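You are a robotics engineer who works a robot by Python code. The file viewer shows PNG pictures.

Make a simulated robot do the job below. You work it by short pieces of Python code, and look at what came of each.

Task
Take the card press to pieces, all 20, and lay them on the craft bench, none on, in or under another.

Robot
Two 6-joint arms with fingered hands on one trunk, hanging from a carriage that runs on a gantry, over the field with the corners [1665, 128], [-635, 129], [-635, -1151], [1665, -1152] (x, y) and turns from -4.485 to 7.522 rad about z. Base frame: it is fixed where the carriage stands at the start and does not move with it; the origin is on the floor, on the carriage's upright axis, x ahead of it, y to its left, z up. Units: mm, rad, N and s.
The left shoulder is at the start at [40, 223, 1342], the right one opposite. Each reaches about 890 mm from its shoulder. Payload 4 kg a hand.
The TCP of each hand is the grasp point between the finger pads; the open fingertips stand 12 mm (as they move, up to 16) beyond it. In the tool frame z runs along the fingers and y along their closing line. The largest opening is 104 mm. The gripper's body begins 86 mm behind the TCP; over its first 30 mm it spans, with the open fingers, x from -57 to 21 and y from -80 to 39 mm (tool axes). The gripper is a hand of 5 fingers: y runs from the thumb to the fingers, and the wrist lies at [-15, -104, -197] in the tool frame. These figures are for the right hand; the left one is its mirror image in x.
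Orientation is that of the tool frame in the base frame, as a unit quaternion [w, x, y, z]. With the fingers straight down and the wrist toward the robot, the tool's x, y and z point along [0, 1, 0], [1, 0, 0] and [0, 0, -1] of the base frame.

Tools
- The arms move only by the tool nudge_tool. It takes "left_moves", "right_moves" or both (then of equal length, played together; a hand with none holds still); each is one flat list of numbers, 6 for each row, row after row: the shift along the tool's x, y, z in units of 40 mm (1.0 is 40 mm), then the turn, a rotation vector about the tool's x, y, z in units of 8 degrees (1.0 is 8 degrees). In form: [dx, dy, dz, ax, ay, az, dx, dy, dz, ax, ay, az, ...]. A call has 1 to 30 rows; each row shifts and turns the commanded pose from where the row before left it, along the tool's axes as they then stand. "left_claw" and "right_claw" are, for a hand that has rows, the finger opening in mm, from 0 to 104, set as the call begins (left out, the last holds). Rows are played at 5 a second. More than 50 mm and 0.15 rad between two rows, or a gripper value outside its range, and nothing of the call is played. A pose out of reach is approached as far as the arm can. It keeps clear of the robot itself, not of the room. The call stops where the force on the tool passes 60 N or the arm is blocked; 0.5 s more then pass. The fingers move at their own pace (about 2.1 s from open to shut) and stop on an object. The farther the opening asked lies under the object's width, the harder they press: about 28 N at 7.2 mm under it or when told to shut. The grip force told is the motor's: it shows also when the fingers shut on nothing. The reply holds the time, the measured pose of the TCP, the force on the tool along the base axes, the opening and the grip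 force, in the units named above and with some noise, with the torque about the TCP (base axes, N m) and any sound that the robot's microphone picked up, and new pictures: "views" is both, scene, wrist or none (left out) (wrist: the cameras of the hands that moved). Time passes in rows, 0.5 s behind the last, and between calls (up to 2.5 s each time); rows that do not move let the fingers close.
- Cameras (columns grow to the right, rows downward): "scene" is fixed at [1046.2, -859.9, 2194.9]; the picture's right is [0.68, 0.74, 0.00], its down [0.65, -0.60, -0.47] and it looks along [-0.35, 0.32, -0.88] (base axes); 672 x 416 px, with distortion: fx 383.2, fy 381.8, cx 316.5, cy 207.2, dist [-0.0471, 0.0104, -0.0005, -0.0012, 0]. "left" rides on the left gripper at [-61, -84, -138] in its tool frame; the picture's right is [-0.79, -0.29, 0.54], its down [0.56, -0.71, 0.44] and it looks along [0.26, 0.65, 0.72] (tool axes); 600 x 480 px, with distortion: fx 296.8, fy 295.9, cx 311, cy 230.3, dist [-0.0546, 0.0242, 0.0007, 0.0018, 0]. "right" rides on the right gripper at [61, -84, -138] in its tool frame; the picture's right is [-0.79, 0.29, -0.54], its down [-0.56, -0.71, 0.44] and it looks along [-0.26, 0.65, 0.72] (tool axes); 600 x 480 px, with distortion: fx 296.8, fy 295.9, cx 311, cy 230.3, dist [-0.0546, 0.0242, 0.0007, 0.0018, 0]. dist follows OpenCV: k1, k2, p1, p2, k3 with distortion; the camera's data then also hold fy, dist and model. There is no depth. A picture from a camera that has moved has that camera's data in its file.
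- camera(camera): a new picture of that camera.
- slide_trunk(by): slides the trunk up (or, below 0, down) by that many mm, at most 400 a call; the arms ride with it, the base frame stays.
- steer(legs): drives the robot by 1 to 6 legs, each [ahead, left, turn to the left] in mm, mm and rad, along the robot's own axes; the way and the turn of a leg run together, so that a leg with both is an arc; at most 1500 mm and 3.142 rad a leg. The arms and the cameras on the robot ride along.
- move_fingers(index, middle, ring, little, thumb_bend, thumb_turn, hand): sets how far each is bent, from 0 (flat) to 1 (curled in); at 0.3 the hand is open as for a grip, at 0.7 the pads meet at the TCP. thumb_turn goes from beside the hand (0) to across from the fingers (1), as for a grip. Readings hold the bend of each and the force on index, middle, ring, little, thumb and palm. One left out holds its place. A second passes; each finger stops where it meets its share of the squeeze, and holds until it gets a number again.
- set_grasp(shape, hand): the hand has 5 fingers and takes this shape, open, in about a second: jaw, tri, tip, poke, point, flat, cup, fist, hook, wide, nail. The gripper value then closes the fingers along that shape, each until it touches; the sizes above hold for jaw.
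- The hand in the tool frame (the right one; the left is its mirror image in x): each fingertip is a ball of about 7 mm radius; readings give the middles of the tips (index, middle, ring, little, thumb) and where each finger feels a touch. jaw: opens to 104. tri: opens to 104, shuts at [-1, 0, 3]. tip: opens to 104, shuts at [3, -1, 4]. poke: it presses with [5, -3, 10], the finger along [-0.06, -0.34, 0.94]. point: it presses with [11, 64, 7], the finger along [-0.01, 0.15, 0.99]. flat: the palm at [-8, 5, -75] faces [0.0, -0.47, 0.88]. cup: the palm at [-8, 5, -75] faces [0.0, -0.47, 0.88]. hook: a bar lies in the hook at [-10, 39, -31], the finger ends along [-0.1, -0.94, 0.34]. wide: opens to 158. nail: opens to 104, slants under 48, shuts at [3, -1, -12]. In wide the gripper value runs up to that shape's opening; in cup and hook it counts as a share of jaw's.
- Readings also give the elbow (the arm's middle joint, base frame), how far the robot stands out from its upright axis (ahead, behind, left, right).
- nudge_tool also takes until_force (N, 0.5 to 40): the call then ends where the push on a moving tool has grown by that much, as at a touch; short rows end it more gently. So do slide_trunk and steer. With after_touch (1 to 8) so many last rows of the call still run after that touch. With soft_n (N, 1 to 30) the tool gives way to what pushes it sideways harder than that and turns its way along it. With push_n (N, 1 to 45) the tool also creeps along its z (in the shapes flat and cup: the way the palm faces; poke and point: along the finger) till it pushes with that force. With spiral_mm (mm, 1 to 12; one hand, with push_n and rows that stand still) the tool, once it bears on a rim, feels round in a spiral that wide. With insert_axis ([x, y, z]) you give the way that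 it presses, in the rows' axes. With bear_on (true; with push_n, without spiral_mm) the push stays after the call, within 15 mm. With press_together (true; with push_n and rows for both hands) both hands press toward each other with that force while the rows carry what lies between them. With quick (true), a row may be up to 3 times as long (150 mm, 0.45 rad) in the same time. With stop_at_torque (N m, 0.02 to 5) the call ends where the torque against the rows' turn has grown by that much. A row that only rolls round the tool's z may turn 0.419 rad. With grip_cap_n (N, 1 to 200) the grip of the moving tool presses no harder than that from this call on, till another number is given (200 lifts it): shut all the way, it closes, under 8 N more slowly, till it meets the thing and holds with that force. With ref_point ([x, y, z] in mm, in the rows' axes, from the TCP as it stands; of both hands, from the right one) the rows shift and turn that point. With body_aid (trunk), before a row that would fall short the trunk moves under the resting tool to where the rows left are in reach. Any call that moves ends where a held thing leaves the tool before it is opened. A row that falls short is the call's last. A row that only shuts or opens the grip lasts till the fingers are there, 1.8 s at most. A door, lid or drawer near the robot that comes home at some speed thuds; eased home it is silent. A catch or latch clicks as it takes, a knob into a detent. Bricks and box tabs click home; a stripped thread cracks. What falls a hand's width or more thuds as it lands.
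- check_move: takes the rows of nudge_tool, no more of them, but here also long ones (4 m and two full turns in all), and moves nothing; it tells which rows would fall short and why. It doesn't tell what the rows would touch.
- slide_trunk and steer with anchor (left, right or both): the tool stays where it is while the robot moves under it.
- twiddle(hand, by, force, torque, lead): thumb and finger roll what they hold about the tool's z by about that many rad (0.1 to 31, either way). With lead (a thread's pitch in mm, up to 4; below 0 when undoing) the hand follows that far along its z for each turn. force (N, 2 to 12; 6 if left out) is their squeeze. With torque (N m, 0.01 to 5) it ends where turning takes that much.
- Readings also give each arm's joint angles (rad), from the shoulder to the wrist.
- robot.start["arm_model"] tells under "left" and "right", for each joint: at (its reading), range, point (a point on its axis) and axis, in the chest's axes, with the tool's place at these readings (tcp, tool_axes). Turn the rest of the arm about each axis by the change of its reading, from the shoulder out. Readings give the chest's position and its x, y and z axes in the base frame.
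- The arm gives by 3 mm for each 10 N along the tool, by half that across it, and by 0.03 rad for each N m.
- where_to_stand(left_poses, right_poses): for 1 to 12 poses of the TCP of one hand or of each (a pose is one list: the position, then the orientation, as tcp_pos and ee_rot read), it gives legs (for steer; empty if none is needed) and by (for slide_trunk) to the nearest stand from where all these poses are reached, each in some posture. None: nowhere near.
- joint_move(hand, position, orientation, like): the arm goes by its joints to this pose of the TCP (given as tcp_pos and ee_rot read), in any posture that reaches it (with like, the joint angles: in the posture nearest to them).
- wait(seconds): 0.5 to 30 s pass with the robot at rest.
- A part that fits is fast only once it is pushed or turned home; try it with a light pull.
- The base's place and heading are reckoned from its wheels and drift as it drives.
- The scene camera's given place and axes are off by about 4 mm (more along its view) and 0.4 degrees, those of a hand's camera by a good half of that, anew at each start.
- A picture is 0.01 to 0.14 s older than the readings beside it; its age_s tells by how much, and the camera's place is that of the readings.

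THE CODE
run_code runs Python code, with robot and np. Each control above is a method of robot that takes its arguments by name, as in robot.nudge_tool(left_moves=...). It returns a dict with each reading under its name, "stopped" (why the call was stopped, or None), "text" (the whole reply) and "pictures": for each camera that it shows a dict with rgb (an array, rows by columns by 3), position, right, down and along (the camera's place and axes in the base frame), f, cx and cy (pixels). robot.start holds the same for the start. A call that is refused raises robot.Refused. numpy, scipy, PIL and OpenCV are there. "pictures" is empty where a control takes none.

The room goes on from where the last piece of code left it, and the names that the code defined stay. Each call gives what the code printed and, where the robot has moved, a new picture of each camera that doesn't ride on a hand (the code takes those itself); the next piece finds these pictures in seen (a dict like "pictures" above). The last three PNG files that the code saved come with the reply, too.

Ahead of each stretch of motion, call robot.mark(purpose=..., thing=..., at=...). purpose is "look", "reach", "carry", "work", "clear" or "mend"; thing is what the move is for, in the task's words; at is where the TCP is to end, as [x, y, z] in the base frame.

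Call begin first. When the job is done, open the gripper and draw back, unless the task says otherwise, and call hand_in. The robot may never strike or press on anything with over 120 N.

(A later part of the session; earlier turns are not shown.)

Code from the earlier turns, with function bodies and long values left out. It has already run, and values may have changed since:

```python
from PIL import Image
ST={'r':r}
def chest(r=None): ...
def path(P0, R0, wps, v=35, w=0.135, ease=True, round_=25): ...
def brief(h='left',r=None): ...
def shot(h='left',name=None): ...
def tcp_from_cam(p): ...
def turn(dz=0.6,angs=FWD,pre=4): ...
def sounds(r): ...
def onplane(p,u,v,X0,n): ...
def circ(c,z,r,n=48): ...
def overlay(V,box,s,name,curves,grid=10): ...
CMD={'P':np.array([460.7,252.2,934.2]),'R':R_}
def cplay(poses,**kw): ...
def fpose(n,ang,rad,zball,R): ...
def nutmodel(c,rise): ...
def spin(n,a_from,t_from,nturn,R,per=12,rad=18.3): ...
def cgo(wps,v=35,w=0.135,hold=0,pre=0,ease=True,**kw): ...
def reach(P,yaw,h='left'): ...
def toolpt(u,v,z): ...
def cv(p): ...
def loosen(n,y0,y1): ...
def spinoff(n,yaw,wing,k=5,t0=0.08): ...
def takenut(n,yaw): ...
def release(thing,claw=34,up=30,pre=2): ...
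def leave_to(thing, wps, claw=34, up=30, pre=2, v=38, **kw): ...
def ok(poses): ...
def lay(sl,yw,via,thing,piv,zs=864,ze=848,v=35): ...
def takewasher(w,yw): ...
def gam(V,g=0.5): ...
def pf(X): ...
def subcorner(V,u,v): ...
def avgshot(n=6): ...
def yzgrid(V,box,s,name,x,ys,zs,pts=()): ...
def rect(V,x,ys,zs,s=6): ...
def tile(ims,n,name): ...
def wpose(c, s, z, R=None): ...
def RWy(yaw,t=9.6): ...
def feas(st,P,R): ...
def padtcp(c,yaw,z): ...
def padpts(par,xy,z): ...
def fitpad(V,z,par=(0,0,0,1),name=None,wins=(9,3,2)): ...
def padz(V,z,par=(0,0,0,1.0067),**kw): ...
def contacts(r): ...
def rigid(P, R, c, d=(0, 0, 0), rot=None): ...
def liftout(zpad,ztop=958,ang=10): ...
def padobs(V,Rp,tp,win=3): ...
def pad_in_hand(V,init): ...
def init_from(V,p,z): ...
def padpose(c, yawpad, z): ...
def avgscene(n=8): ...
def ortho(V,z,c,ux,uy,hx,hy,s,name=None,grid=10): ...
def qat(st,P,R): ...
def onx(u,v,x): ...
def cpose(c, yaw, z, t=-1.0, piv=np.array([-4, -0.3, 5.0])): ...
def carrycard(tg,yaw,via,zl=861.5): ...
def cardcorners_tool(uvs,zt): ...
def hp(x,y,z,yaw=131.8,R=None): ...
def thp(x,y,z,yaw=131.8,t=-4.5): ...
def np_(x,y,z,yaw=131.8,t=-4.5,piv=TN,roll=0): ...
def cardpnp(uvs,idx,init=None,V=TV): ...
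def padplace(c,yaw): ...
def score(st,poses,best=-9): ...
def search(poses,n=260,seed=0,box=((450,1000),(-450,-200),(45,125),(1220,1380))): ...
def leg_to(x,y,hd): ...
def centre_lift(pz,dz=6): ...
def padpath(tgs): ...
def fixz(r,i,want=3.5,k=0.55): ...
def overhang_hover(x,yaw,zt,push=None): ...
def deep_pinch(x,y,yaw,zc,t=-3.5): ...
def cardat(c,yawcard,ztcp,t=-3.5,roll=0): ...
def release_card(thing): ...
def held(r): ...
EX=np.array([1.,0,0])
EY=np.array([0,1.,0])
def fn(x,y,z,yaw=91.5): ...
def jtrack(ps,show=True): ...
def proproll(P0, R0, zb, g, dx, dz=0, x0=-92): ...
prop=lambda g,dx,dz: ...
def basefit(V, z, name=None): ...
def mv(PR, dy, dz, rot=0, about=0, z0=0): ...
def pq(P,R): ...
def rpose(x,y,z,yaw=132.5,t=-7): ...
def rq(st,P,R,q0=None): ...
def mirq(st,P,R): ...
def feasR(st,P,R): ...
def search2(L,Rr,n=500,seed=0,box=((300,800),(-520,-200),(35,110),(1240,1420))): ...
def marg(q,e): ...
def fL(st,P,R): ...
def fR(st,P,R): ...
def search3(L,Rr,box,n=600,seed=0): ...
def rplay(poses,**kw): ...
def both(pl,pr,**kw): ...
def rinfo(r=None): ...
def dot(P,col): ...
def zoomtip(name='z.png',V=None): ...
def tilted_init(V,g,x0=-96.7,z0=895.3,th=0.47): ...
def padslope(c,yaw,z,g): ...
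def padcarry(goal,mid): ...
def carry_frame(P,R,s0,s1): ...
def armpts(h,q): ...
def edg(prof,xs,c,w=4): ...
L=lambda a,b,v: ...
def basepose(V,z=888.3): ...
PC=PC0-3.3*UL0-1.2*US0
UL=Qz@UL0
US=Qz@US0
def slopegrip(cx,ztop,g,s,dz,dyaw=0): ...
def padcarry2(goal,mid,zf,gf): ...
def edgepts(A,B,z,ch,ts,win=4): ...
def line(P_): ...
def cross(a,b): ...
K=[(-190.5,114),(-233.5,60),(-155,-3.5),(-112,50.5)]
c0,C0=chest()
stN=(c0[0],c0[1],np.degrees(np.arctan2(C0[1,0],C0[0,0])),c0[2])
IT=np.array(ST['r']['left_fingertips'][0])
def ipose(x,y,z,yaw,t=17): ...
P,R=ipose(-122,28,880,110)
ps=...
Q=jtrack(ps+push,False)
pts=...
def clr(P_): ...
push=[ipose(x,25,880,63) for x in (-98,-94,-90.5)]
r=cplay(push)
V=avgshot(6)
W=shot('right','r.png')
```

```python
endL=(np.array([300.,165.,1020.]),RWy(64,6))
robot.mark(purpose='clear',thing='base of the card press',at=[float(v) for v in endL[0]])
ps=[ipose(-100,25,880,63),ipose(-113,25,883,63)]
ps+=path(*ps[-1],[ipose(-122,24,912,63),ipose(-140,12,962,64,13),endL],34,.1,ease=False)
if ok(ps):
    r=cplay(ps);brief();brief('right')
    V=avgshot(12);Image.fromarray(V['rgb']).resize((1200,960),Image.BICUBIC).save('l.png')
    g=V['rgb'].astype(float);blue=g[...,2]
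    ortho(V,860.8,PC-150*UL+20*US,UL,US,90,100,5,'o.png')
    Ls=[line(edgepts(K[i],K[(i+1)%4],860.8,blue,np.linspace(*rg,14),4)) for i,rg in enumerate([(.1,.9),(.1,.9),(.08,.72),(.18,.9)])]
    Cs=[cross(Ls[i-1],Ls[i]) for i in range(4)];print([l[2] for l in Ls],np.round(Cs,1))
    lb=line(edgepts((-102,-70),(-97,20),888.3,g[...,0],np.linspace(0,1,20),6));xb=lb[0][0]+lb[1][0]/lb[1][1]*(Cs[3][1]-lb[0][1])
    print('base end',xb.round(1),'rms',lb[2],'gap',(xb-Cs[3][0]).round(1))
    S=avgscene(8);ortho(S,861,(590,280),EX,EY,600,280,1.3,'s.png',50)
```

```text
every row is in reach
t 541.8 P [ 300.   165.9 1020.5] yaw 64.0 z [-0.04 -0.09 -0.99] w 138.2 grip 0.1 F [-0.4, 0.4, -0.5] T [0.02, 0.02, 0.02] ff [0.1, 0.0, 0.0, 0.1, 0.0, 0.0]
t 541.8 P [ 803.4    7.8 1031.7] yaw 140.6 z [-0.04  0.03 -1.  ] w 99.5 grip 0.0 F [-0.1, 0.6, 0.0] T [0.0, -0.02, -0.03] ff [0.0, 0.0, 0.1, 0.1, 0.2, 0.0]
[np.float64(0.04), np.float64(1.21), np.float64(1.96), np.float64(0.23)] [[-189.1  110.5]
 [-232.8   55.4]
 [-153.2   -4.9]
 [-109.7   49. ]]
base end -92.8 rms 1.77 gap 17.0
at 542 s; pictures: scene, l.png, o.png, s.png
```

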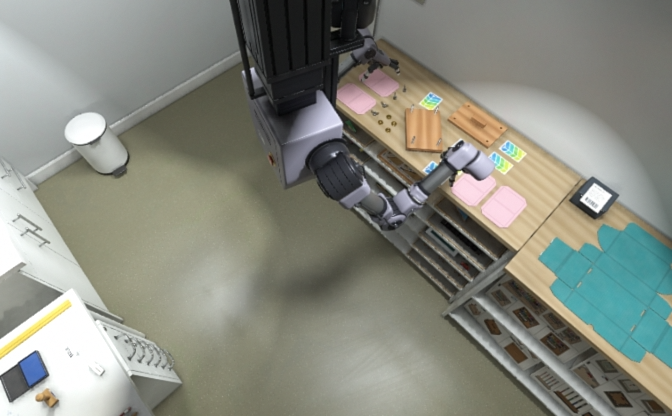

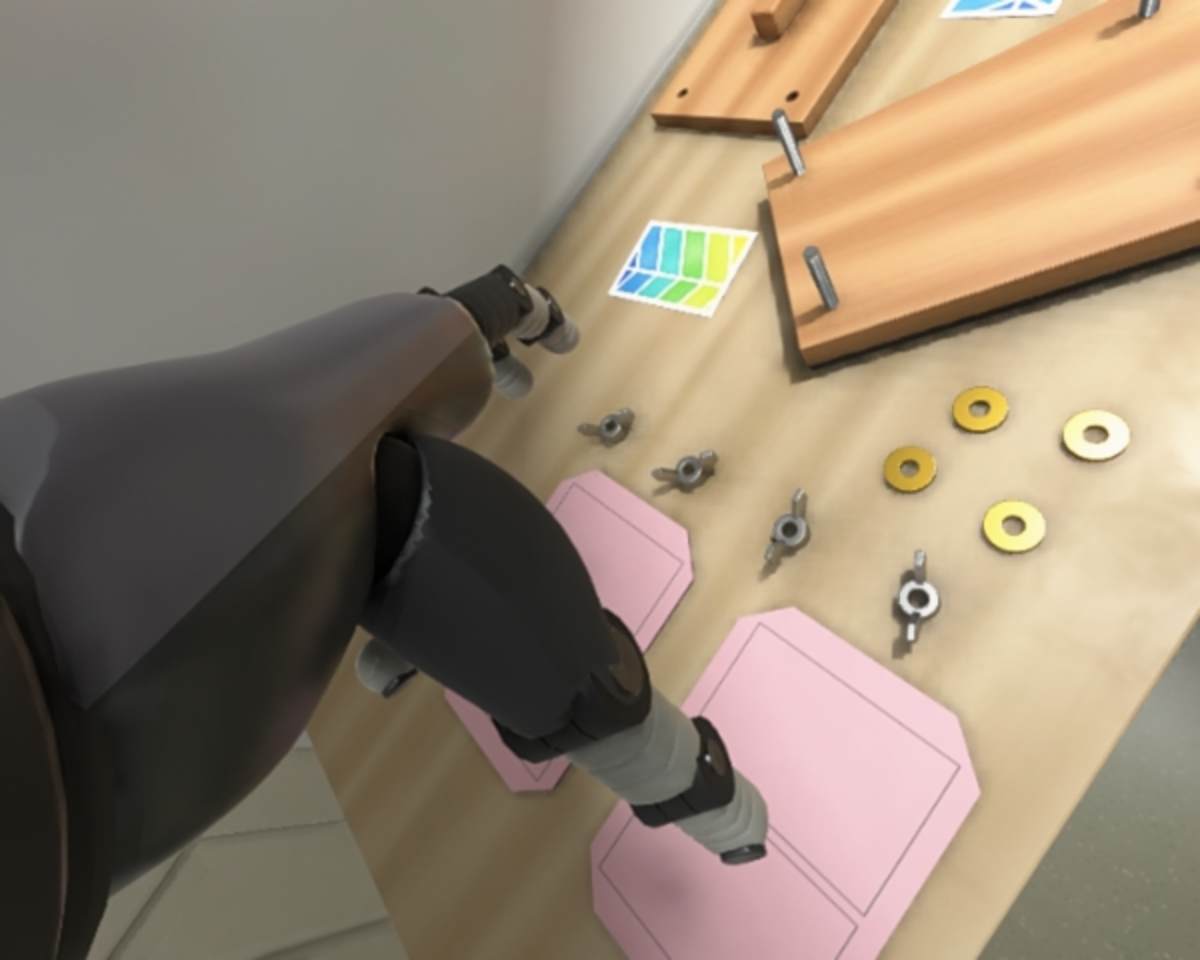

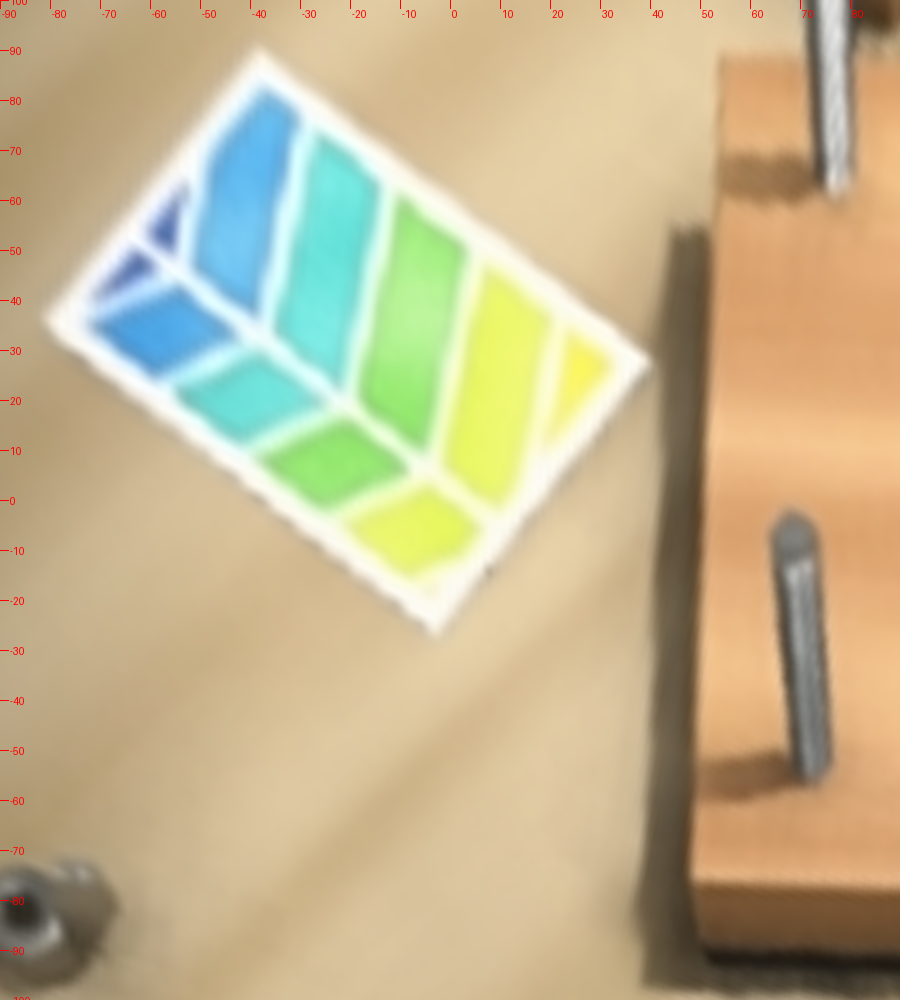

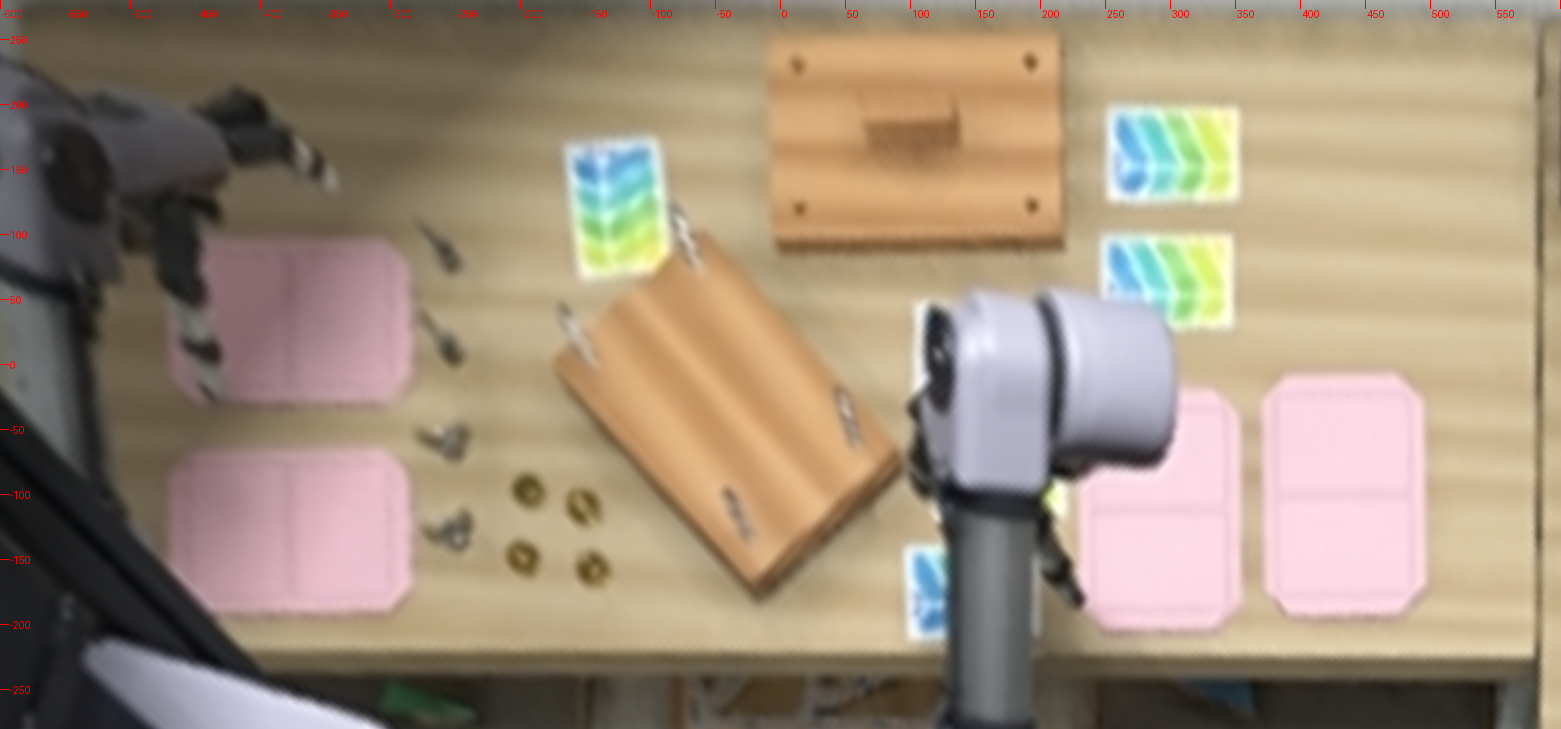

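Request:
hand_in()

```text
Handed in.
```

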